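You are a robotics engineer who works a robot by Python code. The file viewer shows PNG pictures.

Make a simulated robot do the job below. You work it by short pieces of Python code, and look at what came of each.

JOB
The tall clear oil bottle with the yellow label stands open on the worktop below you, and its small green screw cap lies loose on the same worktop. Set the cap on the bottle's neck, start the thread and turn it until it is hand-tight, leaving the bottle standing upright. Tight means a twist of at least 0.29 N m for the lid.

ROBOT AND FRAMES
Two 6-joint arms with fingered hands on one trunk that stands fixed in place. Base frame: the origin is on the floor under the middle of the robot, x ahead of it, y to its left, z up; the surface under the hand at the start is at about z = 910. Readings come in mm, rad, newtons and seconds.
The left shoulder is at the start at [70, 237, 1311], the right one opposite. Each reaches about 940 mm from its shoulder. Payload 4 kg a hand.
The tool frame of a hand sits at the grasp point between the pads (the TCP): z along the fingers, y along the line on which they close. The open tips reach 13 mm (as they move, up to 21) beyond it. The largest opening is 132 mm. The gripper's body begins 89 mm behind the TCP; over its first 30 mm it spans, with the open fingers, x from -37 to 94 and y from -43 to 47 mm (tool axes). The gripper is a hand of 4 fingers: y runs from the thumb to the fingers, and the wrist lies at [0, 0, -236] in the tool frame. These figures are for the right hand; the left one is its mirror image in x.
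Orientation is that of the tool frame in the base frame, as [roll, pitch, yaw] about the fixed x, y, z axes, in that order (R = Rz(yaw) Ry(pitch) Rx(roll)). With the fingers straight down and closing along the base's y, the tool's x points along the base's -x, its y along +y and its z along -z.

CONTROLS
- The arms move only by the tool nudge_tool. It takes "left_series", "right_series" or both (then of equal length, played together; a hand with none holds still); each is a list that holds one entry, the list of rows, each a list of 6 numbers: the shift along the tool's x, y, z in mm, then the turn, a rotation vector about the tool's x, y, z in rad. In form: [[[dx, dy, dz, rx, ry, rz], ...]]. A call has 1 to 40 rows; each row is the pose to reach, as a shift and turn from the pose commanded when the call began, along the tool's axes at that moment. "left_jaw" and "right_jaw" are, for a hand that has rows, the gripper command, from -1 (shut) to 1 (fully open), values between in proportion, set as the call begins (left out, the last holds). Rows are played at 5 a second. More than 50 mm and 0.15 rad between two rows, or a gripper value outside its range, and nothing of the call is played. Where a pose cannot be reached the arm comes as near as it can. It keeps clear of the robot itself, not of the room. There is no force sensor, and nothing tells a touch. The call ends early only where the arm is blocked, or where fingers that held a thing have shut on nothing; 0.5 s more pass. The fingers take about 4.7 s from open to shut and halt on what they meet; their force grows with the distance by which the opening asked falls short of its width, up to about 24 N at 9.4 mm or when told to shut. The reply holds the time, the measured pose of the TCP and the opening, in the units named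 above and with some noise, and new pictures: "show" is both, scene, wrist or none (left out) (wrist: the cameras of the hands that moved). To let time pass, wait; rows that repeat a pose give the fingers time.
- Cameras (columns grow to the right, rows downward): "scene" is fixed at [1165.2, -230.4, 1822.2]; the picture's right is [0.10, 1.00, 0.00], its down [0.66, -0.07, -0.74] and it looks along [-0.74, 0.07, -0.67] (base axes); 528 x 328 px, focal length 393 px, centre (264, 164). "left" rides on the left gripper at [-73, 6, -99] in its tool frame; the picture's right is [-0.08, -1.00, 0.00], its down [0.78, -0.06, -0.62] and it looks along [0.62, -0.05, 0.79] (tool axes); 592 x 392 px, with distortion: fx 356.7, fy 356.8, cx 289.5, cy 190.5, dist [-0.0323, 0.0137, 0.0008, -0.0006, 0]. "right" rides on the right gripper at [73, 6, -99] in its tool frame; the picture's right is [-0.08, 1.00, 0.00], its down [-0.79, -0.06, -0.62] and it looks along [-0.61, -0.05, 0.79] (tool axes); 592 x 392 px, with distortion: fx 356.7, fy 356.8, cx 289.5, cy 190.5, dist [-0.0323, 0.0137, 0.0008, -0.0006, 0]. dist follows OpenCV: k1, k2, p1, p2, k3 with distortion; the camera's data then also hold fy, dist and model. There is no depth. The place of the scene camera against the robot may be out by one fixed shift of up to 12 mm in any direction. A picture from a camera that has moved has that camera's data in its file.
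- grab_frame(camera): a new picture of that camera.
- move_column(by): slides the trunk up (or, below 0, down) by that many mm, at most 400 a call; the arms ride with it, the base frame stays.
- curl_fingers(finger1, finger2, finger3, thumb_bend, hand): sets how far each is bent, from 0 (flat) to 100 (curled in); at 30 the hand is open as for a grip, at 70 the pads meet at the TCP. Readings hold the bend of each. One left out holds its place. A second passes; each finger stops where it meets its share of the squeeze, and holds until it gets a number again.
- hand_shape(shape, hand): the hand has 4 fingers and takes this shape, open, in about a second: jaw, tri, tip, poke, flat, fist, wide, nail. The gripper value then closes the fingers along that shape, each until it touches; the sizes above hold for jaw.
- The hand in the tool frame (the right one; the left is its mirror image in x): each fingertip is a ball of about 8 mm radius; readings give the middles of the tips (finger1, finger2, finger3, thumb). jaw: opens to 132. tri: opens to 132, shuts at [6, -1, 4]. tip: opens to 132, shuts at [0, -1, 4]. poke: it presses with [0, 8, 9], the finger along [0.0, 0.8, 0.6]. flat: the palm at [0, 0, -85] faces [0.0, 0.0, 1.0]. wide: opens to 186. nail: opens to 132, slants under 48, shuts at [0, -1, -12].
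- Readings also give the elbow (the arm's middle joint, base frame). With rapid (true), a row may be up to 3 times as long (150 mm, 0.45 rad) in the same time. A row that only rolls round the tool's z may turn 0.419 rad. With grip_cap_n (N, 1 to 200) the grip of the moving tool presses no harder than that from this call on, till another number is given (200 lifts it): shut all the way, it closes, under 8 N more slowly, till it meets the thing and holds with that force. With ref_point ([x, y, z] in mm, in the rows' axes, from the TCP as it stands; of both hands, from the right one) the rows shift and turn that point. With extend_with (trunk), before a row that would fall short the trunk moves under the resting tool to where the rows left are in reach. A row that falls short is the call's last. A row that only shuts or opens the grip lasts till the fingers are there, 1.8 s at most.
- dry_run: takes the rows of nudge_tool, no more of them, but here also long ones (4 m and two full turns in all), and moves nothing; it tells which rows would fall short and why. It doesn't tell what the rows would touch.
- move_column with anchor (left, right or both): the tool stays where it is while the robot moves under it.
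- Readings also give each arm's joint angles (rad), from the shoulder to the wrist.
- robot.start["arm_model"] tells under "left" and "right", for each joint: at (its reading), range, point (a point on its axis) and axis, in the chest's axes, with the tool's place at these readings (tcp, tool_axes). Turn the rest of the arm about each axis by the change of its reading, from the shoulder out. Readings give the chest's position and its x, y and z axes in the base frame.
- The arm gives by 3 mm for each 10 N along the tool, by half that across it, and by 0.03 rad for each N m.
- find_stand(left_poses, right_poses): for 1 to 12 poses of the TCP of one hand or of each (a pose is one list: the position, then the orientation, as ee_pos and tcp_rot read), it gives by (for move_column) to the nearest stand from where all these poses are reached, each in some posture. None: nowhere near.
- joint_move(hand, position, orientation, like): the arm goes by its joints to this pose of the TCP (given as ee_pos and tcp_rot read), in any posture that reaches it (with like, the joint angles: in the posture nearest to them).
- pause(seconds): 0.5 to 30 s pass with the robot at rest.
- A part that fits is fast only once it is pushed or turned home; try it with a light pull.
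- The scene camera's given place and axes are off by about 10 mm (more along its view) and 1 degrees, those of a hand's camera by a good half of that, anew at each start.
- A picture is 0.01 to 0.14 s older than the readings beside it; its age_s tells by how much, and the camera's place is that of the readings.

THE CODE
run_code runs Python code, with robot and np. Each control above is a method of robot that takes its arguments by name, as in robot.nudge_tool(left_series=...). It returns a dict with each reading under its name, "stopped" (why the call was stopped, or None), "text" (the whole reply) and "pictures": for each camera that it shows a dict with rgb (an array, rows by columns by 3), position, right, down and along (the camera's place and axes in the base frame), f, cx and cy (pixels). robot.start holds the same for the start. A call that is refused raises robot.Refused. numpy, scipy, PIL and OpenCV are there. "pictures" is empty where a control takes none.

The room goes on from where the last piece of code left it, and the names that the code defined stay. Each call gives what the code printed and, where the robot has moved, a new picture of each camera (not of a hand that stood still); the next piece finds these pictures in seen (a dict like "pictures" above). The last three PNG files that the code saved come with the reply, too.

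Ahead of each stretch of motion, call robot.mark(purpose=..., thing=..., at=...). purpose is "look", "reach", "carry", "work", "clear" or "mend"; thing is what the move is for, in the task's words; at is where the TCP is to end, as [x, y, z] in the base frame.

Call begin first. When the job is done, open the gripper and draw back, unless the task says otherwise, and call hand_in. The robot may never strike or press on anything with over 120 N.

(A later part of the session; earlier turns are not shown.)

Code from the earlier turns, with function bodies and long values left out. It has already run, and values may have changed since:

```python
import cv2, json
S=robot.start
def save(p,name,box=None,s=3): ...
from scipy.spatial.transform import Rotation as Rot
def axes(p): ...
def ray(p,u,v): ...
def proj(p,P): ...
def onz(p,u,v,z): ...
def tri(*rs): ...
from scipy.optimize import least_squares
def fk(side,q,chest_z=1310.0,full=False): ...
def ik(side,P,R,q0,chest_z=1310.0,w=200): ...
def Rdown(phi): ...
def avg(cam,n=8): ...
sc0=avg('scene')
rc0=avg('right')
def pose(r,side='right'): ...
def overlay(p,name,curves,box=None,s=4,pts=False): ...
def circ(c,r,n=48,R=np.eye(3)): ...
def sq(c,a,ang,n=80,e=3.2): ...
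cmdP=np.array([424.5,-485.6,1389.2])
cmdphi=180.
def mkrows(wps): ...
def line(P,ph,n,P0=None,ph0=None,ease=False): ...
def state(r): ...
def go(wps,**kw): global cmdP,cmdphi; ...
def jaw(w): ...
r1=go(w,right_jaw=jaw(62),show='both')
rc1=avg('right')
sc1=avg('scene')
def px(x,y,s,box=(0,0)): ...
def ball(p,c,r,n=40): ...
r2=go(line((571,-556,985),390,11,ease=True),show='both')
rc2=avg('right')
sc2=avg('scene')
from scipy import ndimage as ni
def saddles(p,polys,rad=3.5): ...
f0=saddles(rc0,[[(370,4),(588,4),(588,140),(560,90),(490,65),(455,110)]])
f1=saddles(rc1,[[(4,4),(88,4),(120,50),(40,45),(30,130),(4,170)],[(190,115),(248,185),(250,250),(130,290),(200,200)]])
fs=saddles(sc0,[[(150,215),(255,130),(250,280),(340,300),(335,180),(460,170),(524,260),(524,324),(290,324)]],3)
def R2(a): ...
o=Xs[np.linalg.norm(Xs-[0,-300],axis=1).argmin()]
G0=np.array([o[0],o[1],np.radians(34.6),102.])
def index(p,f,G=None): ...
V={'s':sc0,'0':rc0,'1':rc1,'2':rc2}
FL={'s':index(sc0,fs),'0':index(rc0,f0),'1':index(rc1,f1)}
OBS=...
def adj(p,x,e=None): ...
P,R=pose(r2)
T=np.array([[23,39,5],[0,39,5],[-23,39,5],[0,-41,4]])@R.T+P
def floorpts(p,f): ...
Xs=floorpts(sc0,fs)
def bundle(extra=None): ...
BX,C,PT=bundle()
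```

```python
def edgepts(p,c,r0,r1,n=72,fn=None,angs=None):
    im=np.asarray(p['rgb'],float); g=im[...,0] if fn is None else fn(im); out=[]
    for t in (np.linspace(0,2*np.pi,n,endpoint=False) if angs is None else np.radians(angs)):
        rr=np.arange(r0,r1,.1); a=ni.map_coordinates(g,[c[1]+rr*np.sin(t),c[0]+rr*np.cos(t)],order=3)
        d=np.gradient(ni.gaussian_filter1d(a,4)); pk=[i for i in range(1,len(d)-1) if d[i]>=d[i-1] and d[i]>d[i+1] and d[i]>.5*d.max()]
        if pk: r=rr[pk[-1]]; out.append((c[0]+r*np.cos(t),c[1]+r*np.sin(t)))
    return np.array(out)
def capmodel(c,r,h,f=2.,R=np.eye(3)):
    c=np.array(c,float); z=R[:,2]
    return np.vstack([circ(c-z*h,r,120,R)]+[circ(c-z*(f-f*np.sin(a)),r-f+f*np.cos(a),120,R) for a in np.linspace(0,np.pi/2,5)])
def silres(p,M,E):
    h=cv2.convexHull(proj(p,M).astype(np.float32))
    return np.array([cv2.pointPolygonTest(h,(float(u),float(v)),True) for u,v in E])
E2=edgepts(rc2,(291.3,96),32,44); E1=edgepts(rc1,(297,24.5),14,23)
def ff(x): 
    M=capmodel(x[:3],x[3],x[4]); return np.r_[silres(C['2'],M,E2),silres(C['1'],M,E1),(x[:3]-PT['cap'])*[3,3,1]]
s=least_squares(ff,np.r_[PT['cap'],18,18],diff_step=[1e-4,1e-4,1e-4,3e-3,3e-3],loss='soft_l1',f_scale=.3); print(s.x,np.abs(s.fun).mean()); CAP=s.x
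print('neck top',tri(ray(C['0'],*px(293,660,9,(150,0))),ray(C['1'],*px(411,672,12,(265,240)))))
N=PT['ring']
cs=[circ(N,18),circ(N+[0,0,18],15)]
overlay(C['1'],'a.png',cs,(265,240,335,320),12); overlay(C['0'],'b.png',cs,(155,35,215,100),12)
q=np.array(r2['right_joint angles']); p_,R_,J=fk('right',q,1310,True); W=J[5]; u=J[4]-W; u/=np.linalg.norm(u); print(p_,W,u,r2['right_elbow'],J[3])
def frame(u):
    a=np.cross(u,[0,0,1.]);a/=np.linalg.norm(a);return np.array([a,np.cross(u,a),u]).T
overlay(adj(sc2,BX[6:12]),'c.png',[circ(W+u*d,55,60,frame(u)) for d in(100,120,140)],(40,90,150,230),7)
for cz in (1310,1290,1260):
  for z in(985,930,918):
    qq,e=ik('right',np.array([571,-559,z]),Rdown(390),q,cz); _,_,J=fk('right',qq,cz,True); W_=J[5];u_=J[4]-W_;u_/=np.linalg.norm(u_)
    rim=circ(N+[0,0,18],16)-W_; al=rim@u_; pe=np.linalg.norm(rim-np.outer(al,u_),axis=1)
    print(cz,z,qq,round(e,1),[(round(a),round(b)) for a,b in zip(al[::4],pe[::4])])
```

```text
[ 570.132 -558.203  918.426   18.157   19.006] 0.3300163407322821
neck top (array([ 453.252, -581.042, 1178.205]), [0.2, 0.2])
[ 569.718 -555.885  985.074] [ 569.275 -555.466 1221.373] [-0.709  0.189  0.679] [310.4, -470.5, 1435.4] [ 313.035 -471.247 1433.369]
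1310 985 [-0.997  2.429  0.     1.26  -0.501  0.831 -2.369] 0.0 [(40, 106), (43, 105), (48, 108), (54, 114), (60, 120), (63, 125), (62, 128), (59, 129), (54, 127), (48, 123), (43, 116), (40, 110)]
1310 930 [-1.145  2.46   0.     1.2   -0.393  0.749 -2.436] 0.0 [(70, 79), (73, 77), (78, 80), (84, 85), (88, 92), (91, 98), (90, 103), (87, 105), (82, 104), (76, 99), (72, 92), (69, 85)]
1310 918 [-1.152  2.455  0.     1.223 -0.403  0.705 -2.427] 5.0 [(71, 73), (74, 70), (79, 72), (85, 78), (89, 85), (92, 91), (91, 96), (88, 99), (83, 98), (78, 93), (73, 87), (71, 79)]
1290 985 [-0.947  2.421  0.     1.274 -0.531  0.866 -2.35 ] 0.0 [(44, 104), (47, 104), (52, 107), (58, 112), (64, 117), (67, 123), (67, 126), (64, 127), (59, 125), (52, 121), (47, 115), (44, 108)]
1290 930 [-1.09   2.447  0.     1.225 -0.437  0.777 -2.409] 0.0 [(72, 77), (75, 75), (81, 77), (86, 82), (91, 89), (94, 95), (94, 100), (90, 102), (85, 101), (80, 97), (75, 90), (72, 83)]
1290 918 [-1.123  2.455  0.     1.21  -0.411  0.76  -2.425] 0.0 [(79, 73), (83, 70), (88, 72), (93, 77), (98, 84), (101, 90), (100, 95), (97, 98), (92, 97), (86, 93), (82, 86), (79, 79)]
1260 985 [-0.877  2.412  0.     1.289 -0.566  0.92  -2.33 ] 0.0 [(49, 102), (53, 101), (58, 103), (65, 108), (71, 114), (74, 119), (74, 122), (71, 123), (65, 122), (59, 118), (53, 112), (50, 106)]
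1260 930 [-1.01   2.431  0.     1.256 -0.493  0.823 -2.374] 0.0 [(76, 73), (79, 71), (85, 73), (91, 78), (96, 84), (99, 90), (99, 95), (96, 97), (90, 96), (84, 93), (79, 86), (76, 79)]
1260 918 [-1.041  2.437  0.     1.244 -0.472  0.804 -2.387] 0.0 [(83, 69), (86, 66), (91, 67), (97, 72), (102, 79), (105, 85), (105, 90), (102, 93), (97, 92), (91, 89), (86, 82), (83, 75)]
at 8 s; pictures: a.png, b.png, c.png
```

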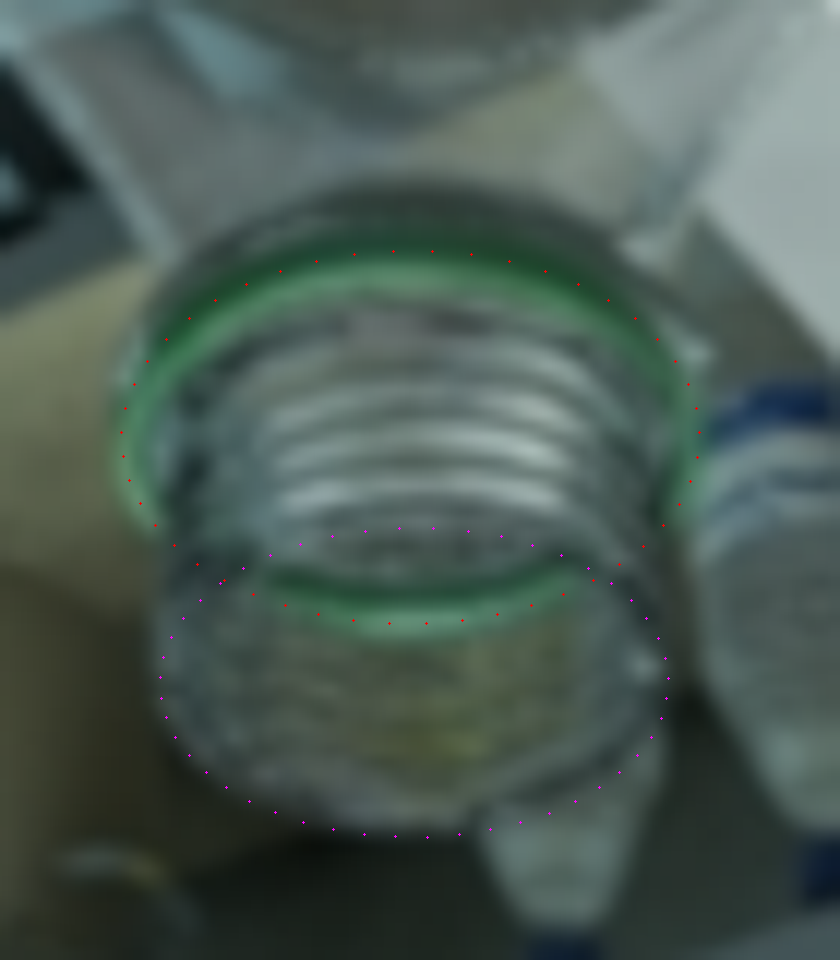

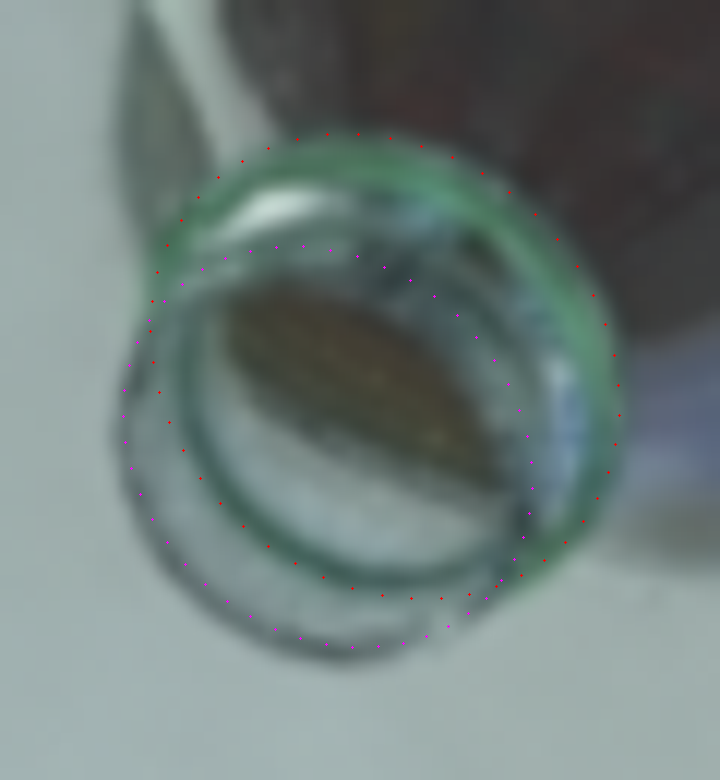

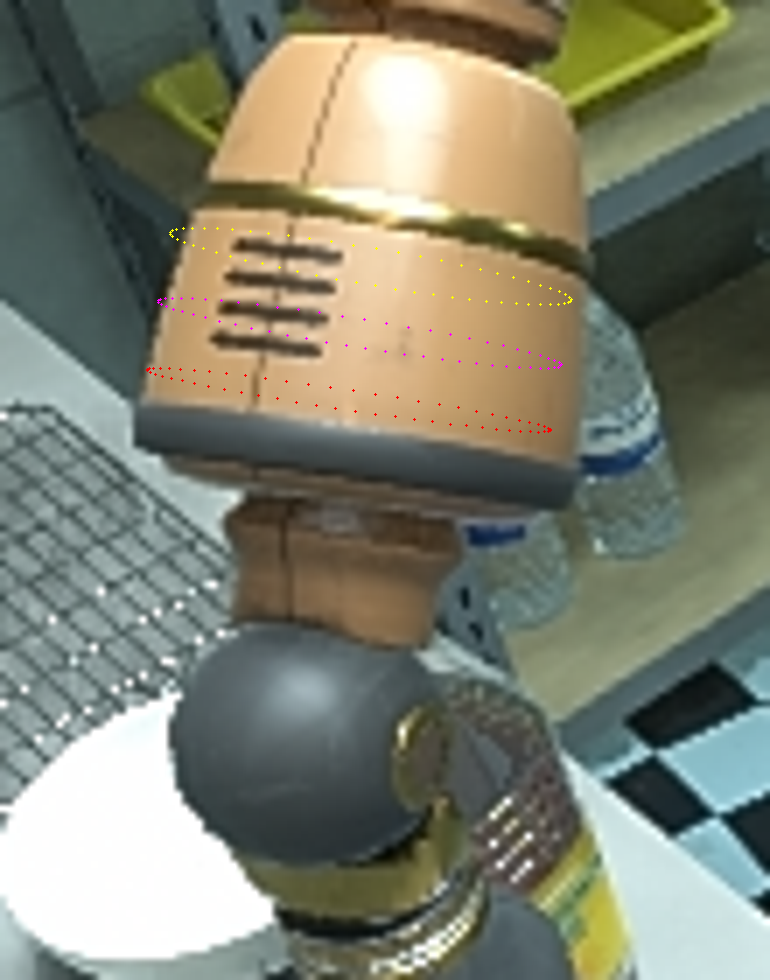

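```python
def cuff(r,sc,name,box):
    P,R=pose(r); W=P-236*R[:,2]; _,_,J=fk('right',np.array(r['right_joint angles']),r['chest position'][2],True); u=J[4]-J[5];u/=np.linalg.norm(u)
    overlay(adj(sc,BX[6:12]),name,[circ(W+u*d,59,80,frame(u)) for d in(76,90)],box,8)
cuff(r1,sc1,'a.png',(10,0,140,130)); cuff(r2,sc2,'b.png',(40,100,150,220))
print(robot.dry_run(right_series=[mkrows(line((570.8,-559,918),390,5))])['text'])
```

```text
right hand would fall short: row 5 (row 5: joint 1 at its end (1 is at the shoulder); short by 5.0 mm and 0.0 rad; another posture of the arm reaches the last pose; with extend_with the robot looks for a place from which the rows are in reach)
right fingertips at the last pose, as now bent (base frame): [[610.0, -581.0, 914.0], [590.0, -593.0, 914.0], [570.0, -604.0, 914.0], [550.0, -524.0, 915.0]]
at 8 s; pictures: scene, a.png, b.png
```

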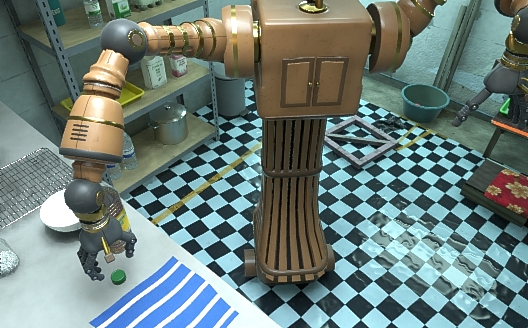

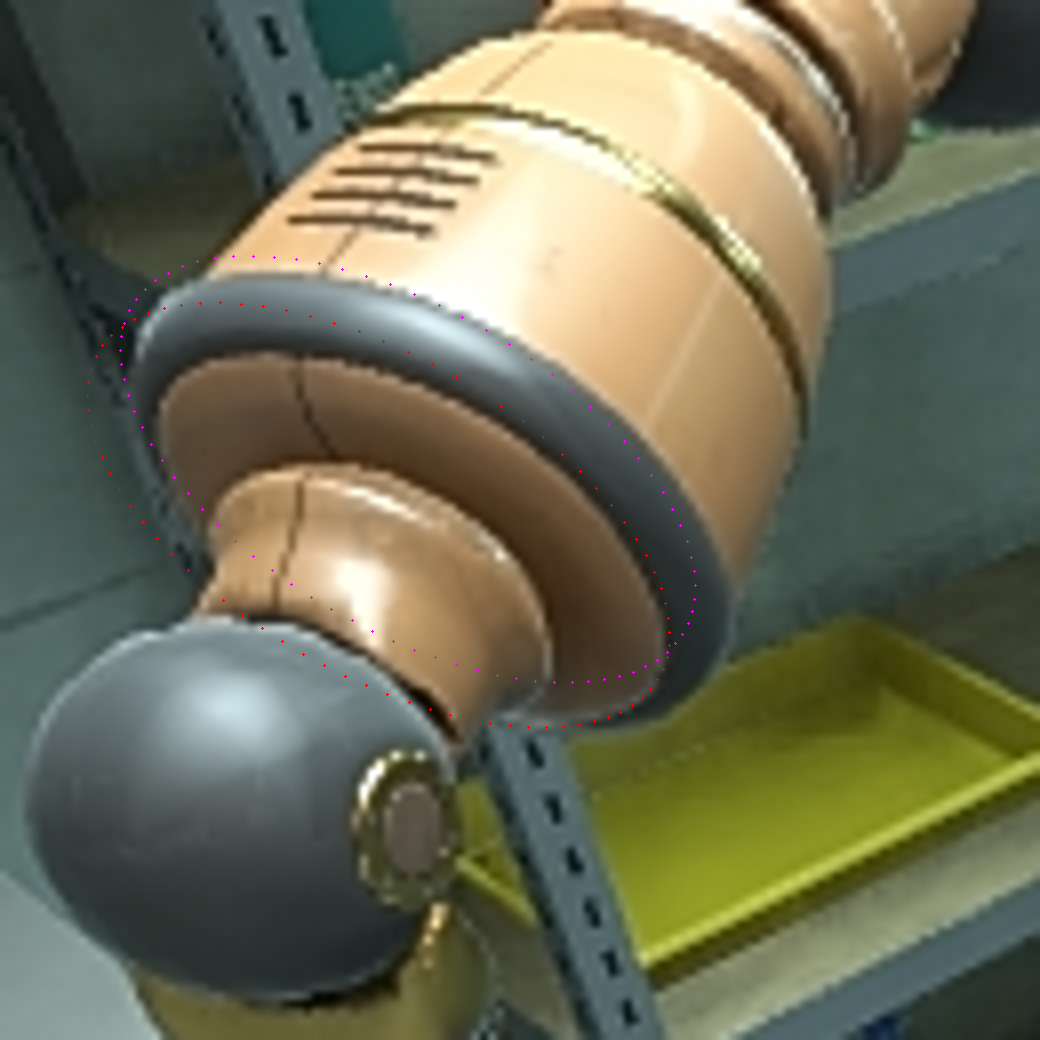

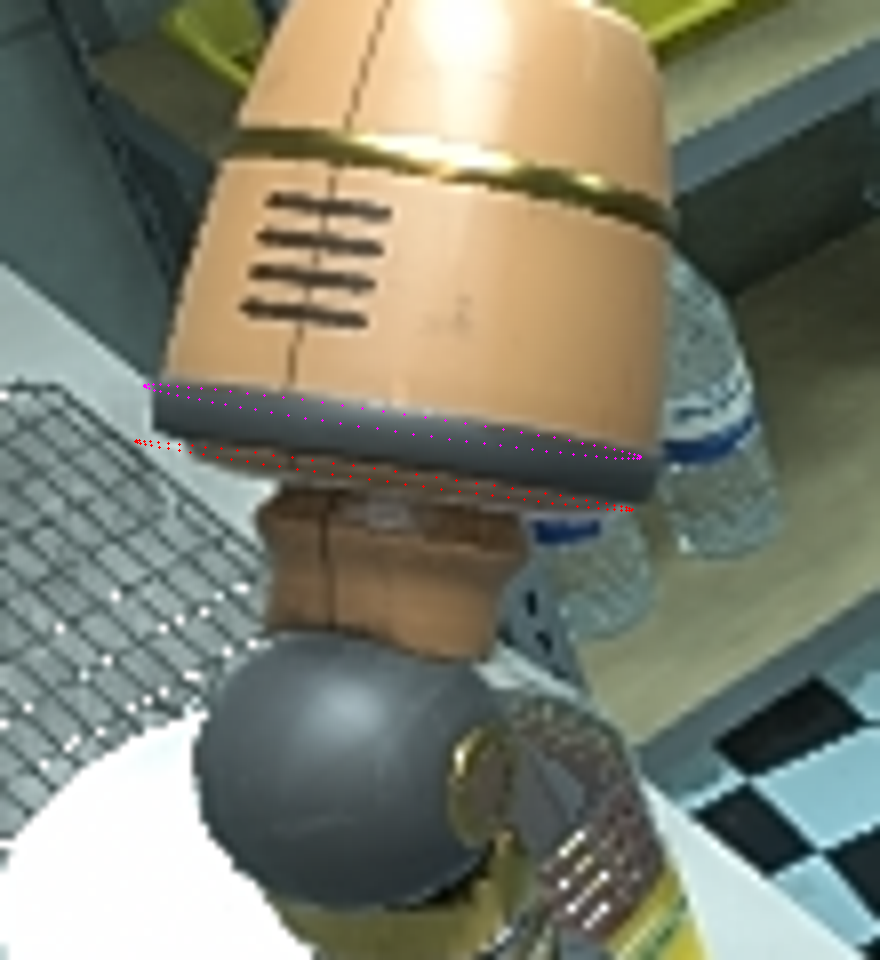

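```python
robot.mark(purpose='reach',thing='green screw cap',at=[570.6,-558.5,919])
r=robot.move_column(by=-15); cmdP[2]-=15; state(r)
w=line((570.5,-558.4,919.5),390,5,ease=True)
d=robot.dry_run(right_series=[mkrows(w)])['text']; print(d)
if d.startswith('every'):
    r3=go(w,right_jaw=jaw(50),show='both')
    rc3=avg('right'); sc3=avg('scene')
    save(rc3,'a.png',(130,60,450,280),5); save(sc3,'b.png',(40,130,190,310),6)
```

```text
t 9.1 stop None P [ 570.6 -557.6  972.2] dP [-0.4 -1.6  2.2] drot [-0.0045, -0.0014, 0.0014] w 61.7 bend [51.0, 51.0, 51.0, 51.0]
  q [-0.988, 2.429, 0.0, 1.276, -0.513, 0.822, -2.356] chest [-0.7, -0.0, 1294.5] tips [[22.7, 39.1, 5.3], [0.9, 38.6, 5.2], [-23.8, 38.2, 5.0], [0.1, -40.9, 3.9]]
every row is in reach
right fingertips at the last pose, as now bent (base frame): [[609.0, -580.0, 916.0], [589.0, -592.0, 916.0], [570.0, -603.0, 916.0], [549.0, -523.0, 917.0]]
t 10.5 stop None P [ 570.4 -557.1  923.2] dP [-0.1  1.3  3.7] drot [-0.0052, -0.0042, 0.0034] w 50.1 bend [55.0, 55.0, 55.0, 55.0]
  q [-1.121, 2.452, 0.0, 1.216, -0.417, 0.75, -2.424] chest [-0.3, 2.3, 1297.1] tips [[22.9, 32.8, 5.4], [0.1, 32.1, 5.1], [-23.4, 32.4, 4.5], [-0.5, -33.8, 3.5]]
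at 11 s; pictures: scene, right, left, a.png, b.png
```

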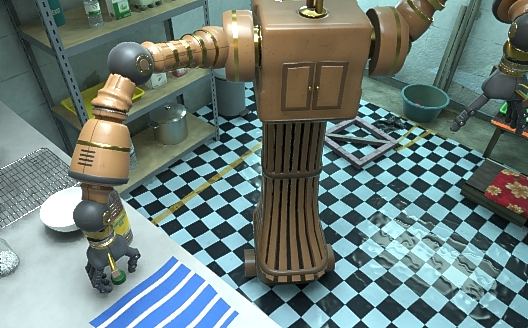

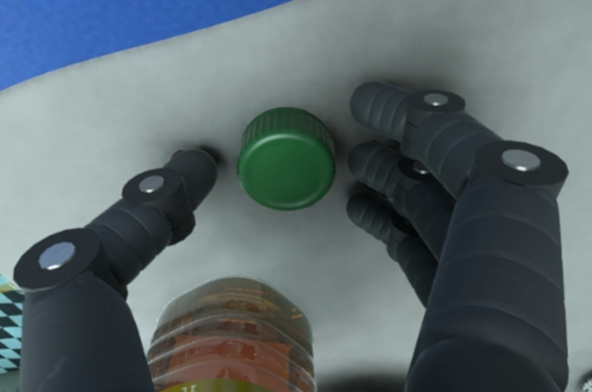

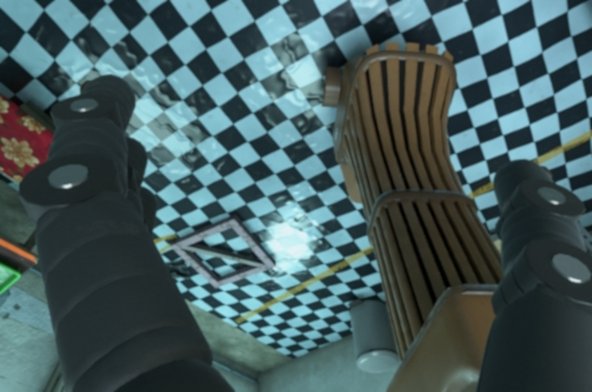

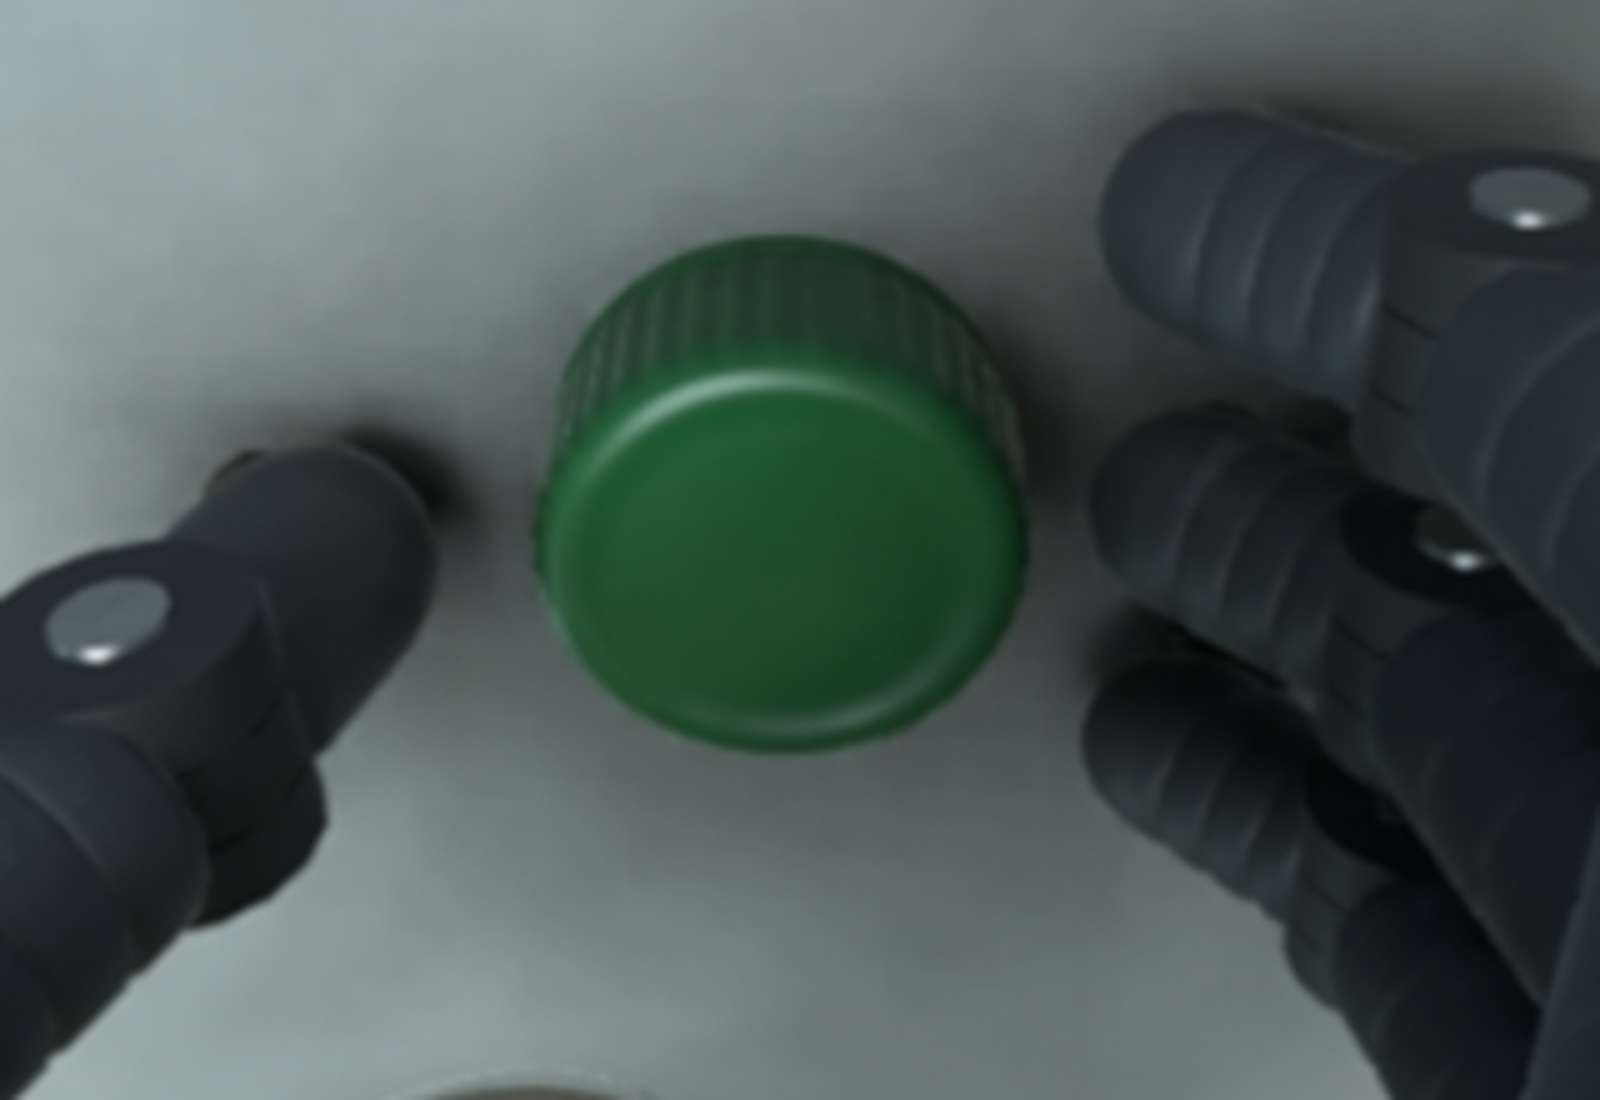

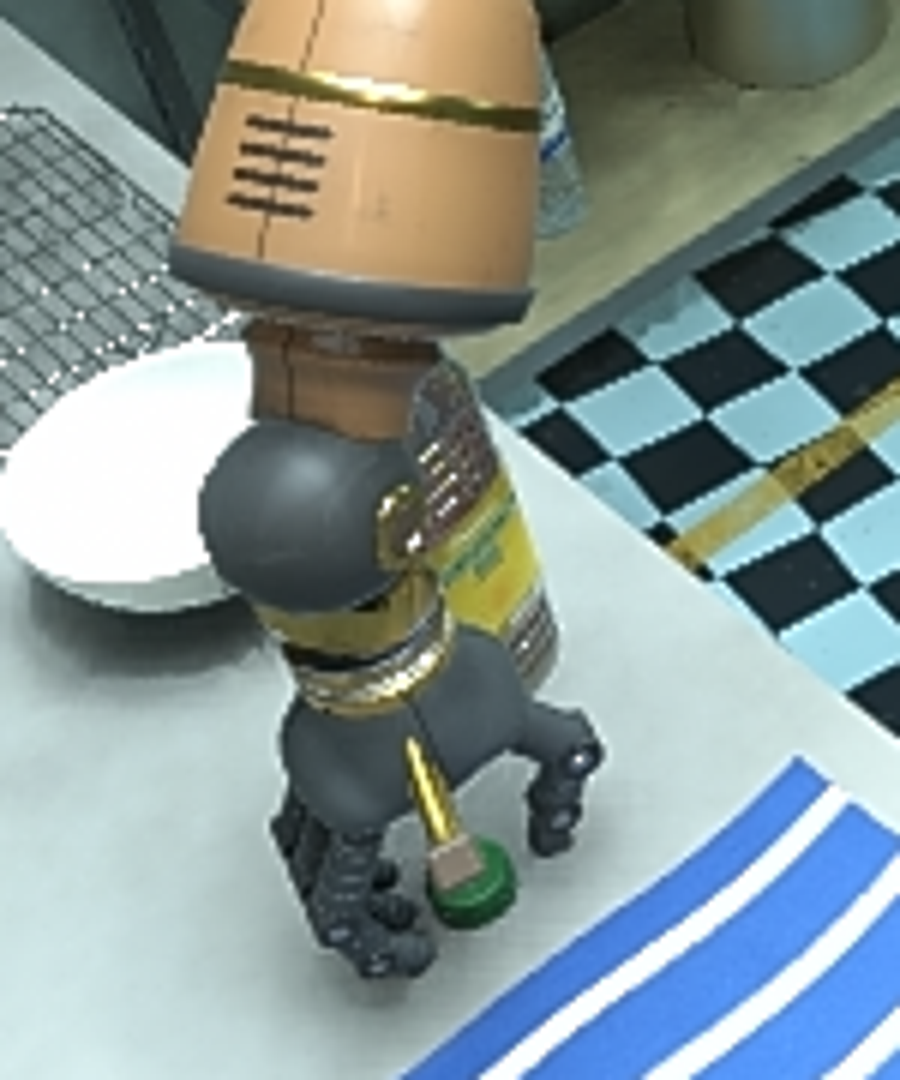

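```python
def toolcam(p,r):
    P,R=pose(r); q=adj(p,BX[:6]); q['position']=R.T@(q['position']-P)
    for k in('right','down','along'): q[k]=R.T@q[k]
    return q
t3=toolcam(rc3,r3); print(t3['position'],toolcam(rc2,r2)['position'])
E3=edgepts(rc3,(286,158),44,56)
def fitcap(t,E,x0,r=18.05,h=18.9):
    s=least_squares(lambda x:silres(t,capmodel(x-100,r,h,R=np.diag([1.,-1,-1])),E),np.array(x0)+100.,diff_step=5e-4,loss='soft_l1',f_scale=.3)
    return s.x-100,np.median(np.abs(s.fun))
c,e=fitcap(t3,E3,[0,0,3]); P,R=pose(r3); print(c,e,P+R@c)
c2,e=fitcap(toolcam(rc2,r2),E2,[0,0,63]); P,R=pose(r2); print(c2,e,P+R@c2)
overlay(t3,'a.png',[circ(c+[0,0,2],18.05),circ(c+[0,0,18.9],18.05)]+[ball(t3,np.array(t),8) for t in r3['right_fingertips']],(130,60,450,280),5)
```

```text
[  71.428    8.807 -103.468] [  73.061    6.742 -103.637]
[-1.931  0.978  2.977] 0.20228928960385617 [ 569.235 -558.932  920.228]
[-0.999  0.861 65.32 ] 0.15287167645672678 [ 570.761 -557.839  919.186]
at 11 s; pictures: a.png
```

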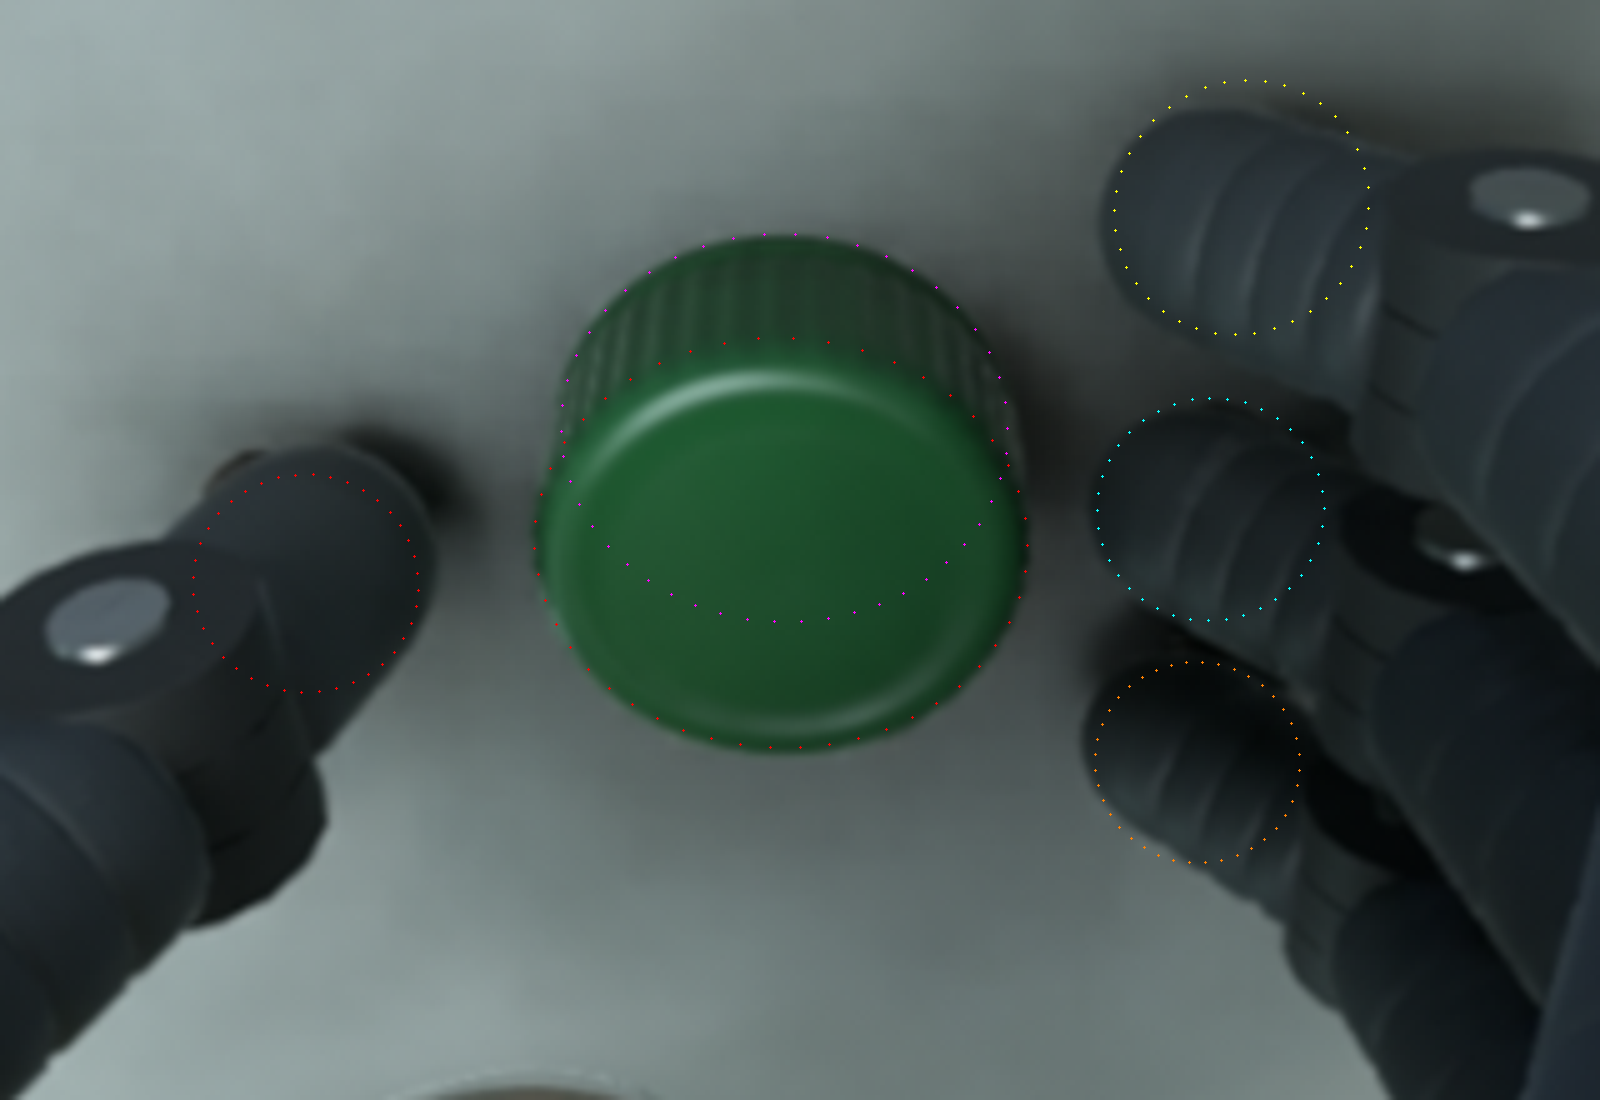

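```python
for r,p in((S,rc0),(r1,rc1),(r2,rc2),(r3,rc3)):
    P,R=pose(r); pf,Rf=fk('right',np.array(r['right_joint angles']),0); 
    print(R.T@(p['position']-P),R.T@(r['pictures']['right']['position']-P),(R.T@axes(p)).T.ravel().round(4).tolist(),'P-fk',P-pf,r['chest position'])
print([x['position'] for x in rc3['all']],seen['right']['position'])
print(r3['text'])
```

```text
[  73.496    6.484 -100.11 ] [  73.496    6.484 -100.11 ] [-0.0792, 0.9969, -0.0016, -0.7855, -0.0634, -0.6156, -0.6138, -0.0475, 0.7881] P-fk [   0.8     -0.137 1310.437] [0.1, 0.6, 1310.0]
[ 72.484   4.324 -98.593] [ 72.484   4.324 -98.593] [-0.0785, 0.9969, -0.0025, -0.7831, -0.0633, -0.6187, -0.6169, -0.0466, 0.7855] P-fk [   1.177    0.171 1311.275] [0.1, 0.7, 1310.0]
[ 74.513   3.922 -99.858] [ 74.513   3.922 -99.858] [-0.0764, 0.9971, 0.0019, -0.7855, -0.059, -0.6161, -0.6141, -0.0485, 0.7877] P-fk [   1.382   -0.415 1309.426] [0.1, 0.7, 1310.0]
[ 72.893   5.992 -99.69 ] [ 72.893   5.992 -99.69 ] [-0.08, 0.9968, 0.0018, -0.7857, -0.0619, -0.6155, -0.6134, -0.0508, 0.7882] P-fk [  -0.468    2.485 1296.049] [-0.3, 2.3, 1297.1]
[array([ 636. , -525.1, 1023. ]), array([ 636. , -525.1, 1023. ]), array([ 636. , -525.1, 1023. ]), array([ 636. , -525.1, 1023. ]), array([ 636. , -525.1, 1023. ]), array([ 636. , -525.1, 1023. ]), array([ 636. , -525.1, 1023. ]), array([ 636. , -525.1, 1023. ])] [ 636.  -525.1 1023. ]
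time_s: 10.5
left_ee_pos: [434.1, 372.8, 1248.0]
left_tcp_rot: [-3.139, 0.001, -3.141]
left_width: 132.0
left_shape: jaw
left_bend: [30.0, 30.0, 30.0, 30.0]
left_fingertips: [[-22.9, 73.5, 4.9], [-0.2, 74.0, 4.3], [23.1, 74.3, 5.1], [-0.4, -76.7, 3.5]]
left_joint angles: [-0.047, 2.56, 0.0, 1.998, -0.635, 1.169, -1.323]
left_elbow: [116.6, 434.0, 1594.1]
right_ee_pos: [570.4, -557.1, 923.2]
right_tcp_rot: [3.135, -0.001, 0.527]
right_width: 50.1
right_shape: jaw
right_bend: [55.0, 55.0, 55.0, 55.0]
right_fingertips: [[22.9, 32.8, 5.4], [0.1, 32.1, 5.1], [-23.4, 32.4, 4.5], [-0.5, -33.8, 3.5]]
right_joint angles: [-1.121, 2.452, 0.0, 1.216, -0.417, 0.75, -2.424]
right_elbow: [335.1, -461.5, 1387.4]
right joints allow a turn about the tool's z of: [5.411, -0.524]
trunk travel left (down, up): [-778.0, 162.0]
chest position: [-0.3, 2.3, 1297.1]
chest axes: [[1.0, 0.0001, 0.0006], [-0.0001, 1.0, -0.0013], [-0.0006, 0.0013, 1.0]]
at 11 s; pictures: none, as the robot has not moved
```

```python
lum=lambda im: im.mean(2)
def tipray(p,c,angs,r0,r1):
    E=edgepts(p,c,r0,r1,fn=lum,angs=angs)
    q=dict(p);q['position']=np.zeros(3);q['right'],q['down'],q['along']=np.eye(3)
    D=np.array([ray(q,*e)[1] for e in E])
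    n=np.linalg.lstsq(D,np.ones(len(D)),rcond=None)[0]; a=np.arccos(1/np.linalg.norm(n)); n/=np.linalg.norm(n)
    return n,a,(np.arccos(D@n)-a).std()*357,E
AT=np.mean([pose(r)[1].T@axes(p) for r,p in((S,rc0),(r1,rc1),(r2,rc2),(r3,rc3))],0); u_,_,vt=np.linalg.svd(AT); AT=u_@vt
ATc=AT@Rot.from_rotvec(BX[3:6]).as_matrix()
specs=[('f1',rc2,(392,104),np.arange(125,281,6),17,30,(23,39,5)),('f2',rc2,(386,161),np.arange(135,255,6),15,28,(0,39,5)),('f3',rc2,(381,208),np.arange(140,255,6),14,26,(-23,39,5)),('th',rc2,(178,174),np.arange(265,385,6),17,30,(0,-41,4)),
('f1',rc3,(374,105),np.arange(125,281,6),17,30,(23,33,5)),('th',rc0,(89,180),np.arange(250,370,6),17,33,(0,-76,4))]
for nm,p,c,an,a,b,t in specs:
    n,al,e,E=tipray(p,c,an,a,b); d=ATc@n
    print(nm,t,'dir/z',d[:2]/d[2],'r/dz',np.sin(al)/d[2],'res',round(e,2))
save(rc0,'a.png',(430,50,592,250),5);save(rc0,'b.png',(10,130,150,300),6)
```

```text
f1 (23, 39, 5) dir/z [-0.453  0.26 ] r/dz 0.06596154510819367 res 0.18
f2 (0, 39, 5) dir/z [-0.656  0.26 ] r/dz 0.06656813188942917 res 0.14
f3 (-23, 39, 5) dir/z [-0.858  0.257] r/dz 0.0651221107564376 res 0.14
th (0, -41, 4) dir/z [-0.658 -0.441] r/dz 0.0807775053359406 res 0.13
f1 (23, 33, 5) dir/z [-0.454  0.206] r/dz 0.06578956898914098 res 0.19
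th (0, -76, 4) dir/z [-0.656 -0.752] r/dz 0.08224920425966868 res 0.1
at 11 s; pictures: a.png, b.png
```

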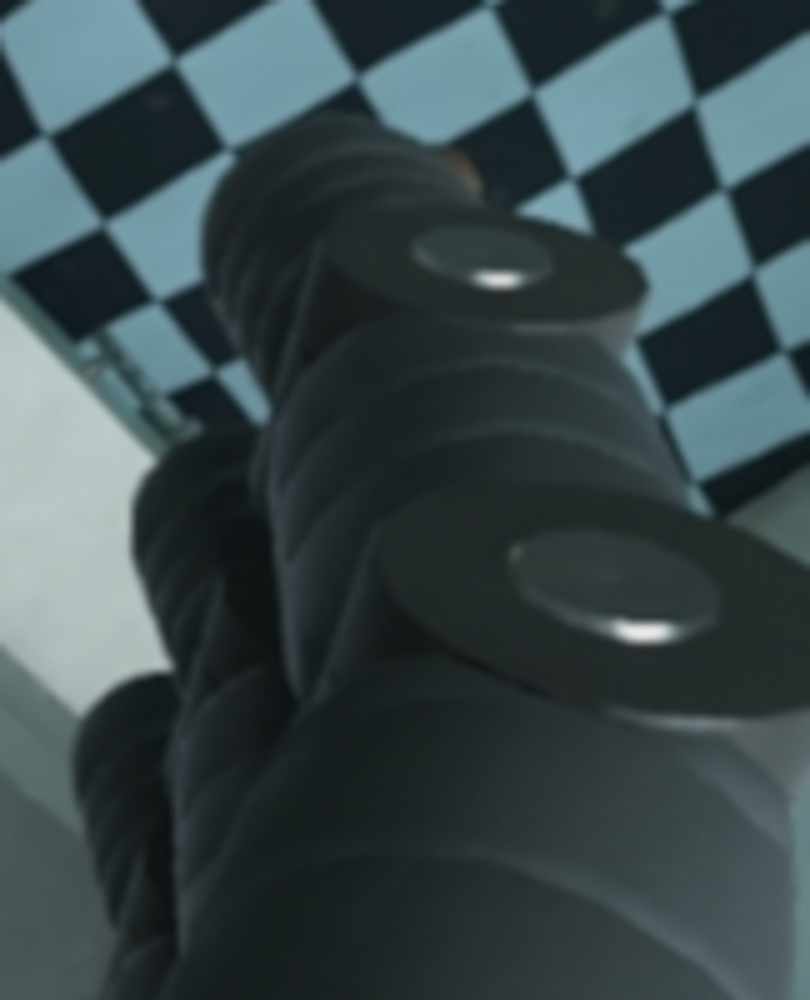

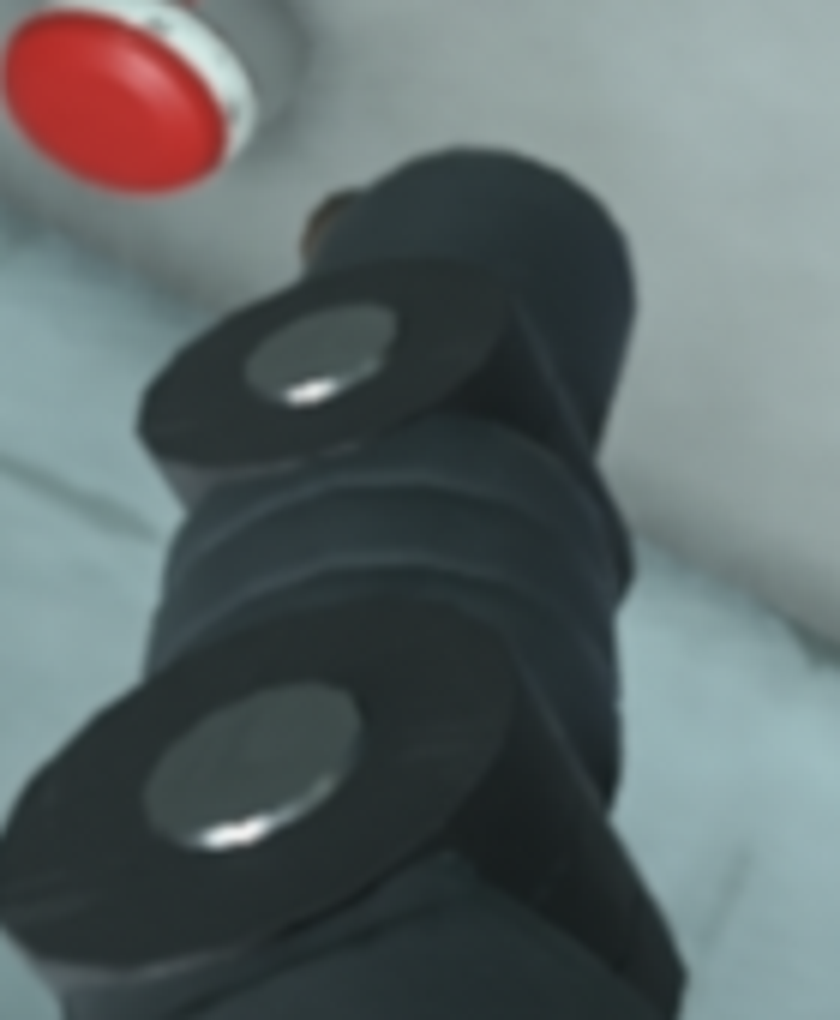

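```python
CAM0=np.array([73.2,5.8,-99.3])
def cam_tool(x):
    q=dict(rc0); q['position']=CAM0+AT@x[:3]; q['right'],q['down'],q['along']=(AT@Rot.from_rotvec(x[3:6]).as_matrix()).T; return q
def fused(p,r):
    P,R=pose(r); A=axes(p);u,_,vt=np.linalg.svd(A);Rc=u@vt@AT.T
    R=Rot.from_matrix([R,Rc]).mean([.75,.25]).as_matrix(); P=.75*P+.25*(p['position']-R@CAM0)
    q=dict(p); q['position']=P+R@CAM0; q['right'],q['down'],q['along']=(R@AT).T; q['P']=P;q['R']=R; return q
V={'s':sc0,'0':fused(rc0,S),'1':fused(rc1,r1),'2':fused(rc2,r2),'3':fused(rc3,r3)}
TIPS=[]
for (nm,p,c_,an,a,b,t),tt in zip(specs,[(23,38.7,5),(0,38.7,5),(-23,38.7,5),(0,-40.6,4),(23,32.6,5),(0,-75.6,4)]):
    TIPS.append((tipray(p,c_,an,a,b)[0],np.array(tt,float)))
OBS['cap']['3']=tuple(proj(t3,c)[0])
SIL={'2':E2[::3],'3':E3[::3],'1':E1[::4]}
def hullres(uv,E):
    from scipy.spatial import ConvexHull
    eq=ConvexHull(uv).equations; return (E@eq[:,:2].T+eq[:,2]).max(1)
RINGS={}
def bundle():
    hv=[k for k in V if k!='s']; names=list(OBS)
    X0=np.r_[np.zeros(12),18,18.5,np.zeros(6*len(hv)),np.concatenate([tri(*[ray(V[k],*uv) for k,uv in OBS[n].items()])[0] for n in names])]
    def unpack(x):
        C={'s':adj(V['s'],x[6:12])}; E=x[14:14+6*len(hv)].reshape(-1,6)
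        for k,e in zip(hv,E): C[k]=adj(V[k],x[:6],e)
        return C,E,dict(zip(names,x[14+6*len(hv):].reshape(-1,3)))
    def f(x,verb=False):
        C,E,PT=unpack(x); r=[x[:3]/6,x[3:6]/.01,x[6:9]/14,x[9:12]/.015,(E[:,:3]/.6).ravel(),(E[:,3:]/.0012).ravel()]
        for n in names:
            if n[0]=='F': r.append([PT[n][2]/1.])
            for k,uv in OBS[n].items():
                d=proj(C[k],PT[n])[0]-uv; z=d/(.25 if n[0]=='F' else .5); r.append(z/(1+z*z/8)**.25)
                if verb and np.abs(d).max()>.6: print(n,k,d)
        ct=cam_tool(x)
        for n,t in TIPS:
            v=axes(ct).T@(t-ct['position']); d=357*(v[:2]/v[2]-n[:2]/n[2]); r.append(d/.7)
            if verb: print('tip',d)
        for k,Ek in SIL.items(): r.append(hullres(proj(C[k],capmodel(PT['cap'],x[12],x[13])),Ek)/1.)
        return np.concatenate(r)
    s=least_squares(f,X0,x_scale='jac',max_nfev=15); f(s.x,True)
    sd=np.sqrt(np.diag(np.linalg.inv(s.jac.T@s.jac)))
    C,E,PT=unpack(s.x); print('hand',s.x[:3],np.degrees(s.x[3:6]),'sd',sd[:3],np.degrees(sd[3:6]),cam_tool(s.x)['position']); print('scene',s.x[6:9],np.degrees(s.x[9:12]),'cap',s.x[12:14]); print(E*[1,1,1,1e3,1e3,1e3])
    for i,n in enumerate(names):
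        if n[0]!='F': print(n,PT[n],sd[14+6*len(hv)+3*i:][:3])
    return s.x,C,PT
BX,C,PT=bundle()
def tc(p): q=cam_tool(BX); q['rgb']=p['rgb']; return q
print('cap in tool',fitcap(tc(rc3),E3,[0,0,0],BX[12],BX[13]))
```

```text
Traceback (most recent call last):
  File "code19", line 13, in <module>
    OBS['cap']['3']=tuple(proj(t3,c)[0])
                          ~~~~^^^^^^
  File "code2", line 15, in proj
    Q=(P-p['position'])@axes(p)
       ~^~~~~~~~~~~~~~
ValueError: operands could not be broadcast together with shapes (1,2) (3,)
at 11 s; pictures: none, as the robot has not moved
```

```python
OBS['cap']['3']=tuple(proj(t3,np.array([-1.931,0.978,2.977]))[0])
SIL={'2':E2[::3],'3':E3[::3],'1':E1[::4]}
from scipy.spatial import ConvexHull
def hullres(uv,E):
    eq=ConvexHull(uv).equations; return (E@eq[:,:2].T+eq[:,2]).max(1)
def bundle():
    hv=[k for k in V if k!='s']; names=list(OBS)
    X0=np.r_[np.zeros(12),18,18.5,np.zeros(6*len(hv)),np.concatenate([tri(*[ray(V[k],*uv) for k,uv in OBS[n].items()])[0] for n in names])]
    def unpack(x):
        C={'s':adj(V['s'],x[6:12])}; E=x[14:14+6*len(hv)].reshape(-1,6)
        for k,e in zip(hv,E): C[k]=adj(V[k],x[:6],e)
        return C,E,dict(zip(names,x[14+6*len(hv):].reshape(-1,3)))
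    def f(x,verb=False):
        C,E,PT=unpack(x); r=[x[:3]/6,x[3:6]/.01,x[6:9]/14,x[9:12]/.015,(E[:,:3]/.6).ravel(),(E[:,3:]/.0012).ravel()]
        for n in names:
            if n[0]=='F': r.append([PT[n][2]/1.])
            for k,uv in OBS[n].items():
                d=proj(C[k],PT[n])[0]-uv; z=d/(.25 if n[0]=='F' else .5); r.append(z/(1+z*z/8)**.25)
                if verb and np.abs(d).max()>.6: print(n,k,d)
        ct=cam_tool(x)
        for n,t in TIPS:
            v=axes(ct).T@(t-ct['position']); d=357*(v[:2]/v[2]-n[:2]/n[2]); r.append(d/.7)
            if verb: print('tip',d)
        for k,Ek in SIL.items(): r.append(hullres(proj(C[k],capmodel(PT['cap'],x[12],x[13])),Ek)/1.)
        return np.concatenate(r)
    s=least_squares(f,X0,x_scale='jac',max_nfev=12); f(s.x,True)
    sd=np.sqrt(np.diag(np.linalg.inv(s.jac.T@s.jac)))
    C,E,PT=unpack(s.x); print('hand',s.x[:3],np.degrees(s.x[3:6]),'sd',sd[:3],np.degrees(sd[3:6]),cam_tool(s.x)['position']); print('scene',s.x[6:9],np.degrees(s.x[9:12]),'cap',s.x[12:14]); print(E*[1,1,1,1e3,1e3,1e3])
    for i,n in enumerate(names):
        if n[0]!='F': print(n,PT[n],sd[14+6*len(hv)+3*i:][:3])
    return s.x,C,PT
BX,C,PT=bundle()
def tc(p): q=cam_tool(BX); q['rgb']=p['rgb']; return q
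print('cap in tool',fitcap(tc(rc3),E3,[0,0,0],BX[12],BX[13]))
```

```text
ring s [-0.098 -0.775]
lab_lo s [ 0.688 -0.055]
tip [0.014 0.182]
tip [-0.238 -0.085]
tip [ 0.285 -0.299]
tip [-0.216  0.142]
tip [ 0.202 -0.164]
tip [0.19  0.249]
hand [ 3.034  3.706 -8.51 ] [ 0.309  0.01  -0.492] sd [0.297 0.272 0.312] [0.103 0.108 0.111] [  75.283    9.006 -108.286]
scene [-9.037 -4.437  6.533] [-0.539 -0.1   -0.602] cap [18.064 18.905]
[[-0.022 -0.2    0.172  0.026 -0.006  0.006]
 [ 0.135  0.217 -0.423 -0.171 -0.39  -0.39 ]
 [-0.627  0.363  0.281  0.511  0.73  -0.085]
 [ 0.53  -0.366  0.018 -0.243 -0.321  0.168]]
cap [ 572.375 -558.674  925.44 ] [0.558 0.439 1.147]
ring [ 452.928 -582.686 1164.553] [0.676 0.536 0.76 ]
c1 [ 514.05  -424.694  911.122] [0.705 0.634 1.135]
c1b [ 530.84  -407.99   911.208] [0.756 0.714 1.72 ]
c2 [ 686.814 -608.975  912.428] [1.063 1.035 1.98 ]
c3 [ 693.323 -251.744  911.842] [1.274 1.163 1.941]
lab_lo [ 499.063 -581.176  972.836] [1.112 0.607 1.231]
lab_hi [ 496.875 -582.377 1035.92 ] [2.937 1.09  4.935]
cap in tool (array([ 0.825,  1.737, -2.407]), np.float64(0.1760848428053636))
at 11 s; pictures: none, as the robot has not moved
```

```python
cmdP=np.array([570.6,-557.3,922.8])
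tgt=cmdP+Rdown(cmdphi)@[0.8,1.5,0]
robot.mark(purpose='reach',thing='green screw cap',at=tgt.tolist())
r4=go([(tgt,390)]*2,right_jaw=-1,show='both')
rc4=avg('right'); save(rc4,'a.png',(130,60,450,280),5)
```

```text
t 11.4 stop None P [ 571.6 -557.6  925.6] dP [-0.443  0.599  2.8  ] drot [-0.0004, -0.0025, 0.0034] w 40.1 bend [59.0, 59.0, 59.0, 57.0]
  q [-1.124, 2.456, 0.0, 1.208, -0.405, 0.761, -2.433] chest [-0.2, 1.9, 1296.9] tips [[23.1, 26.0, 5.5], [-0.4, 26.4, 4.6], [-22.7, 25.3, 5.2], [-0.2, -31.8, 4.1]]
at 12 s; pictures: scene, right, a.png
```

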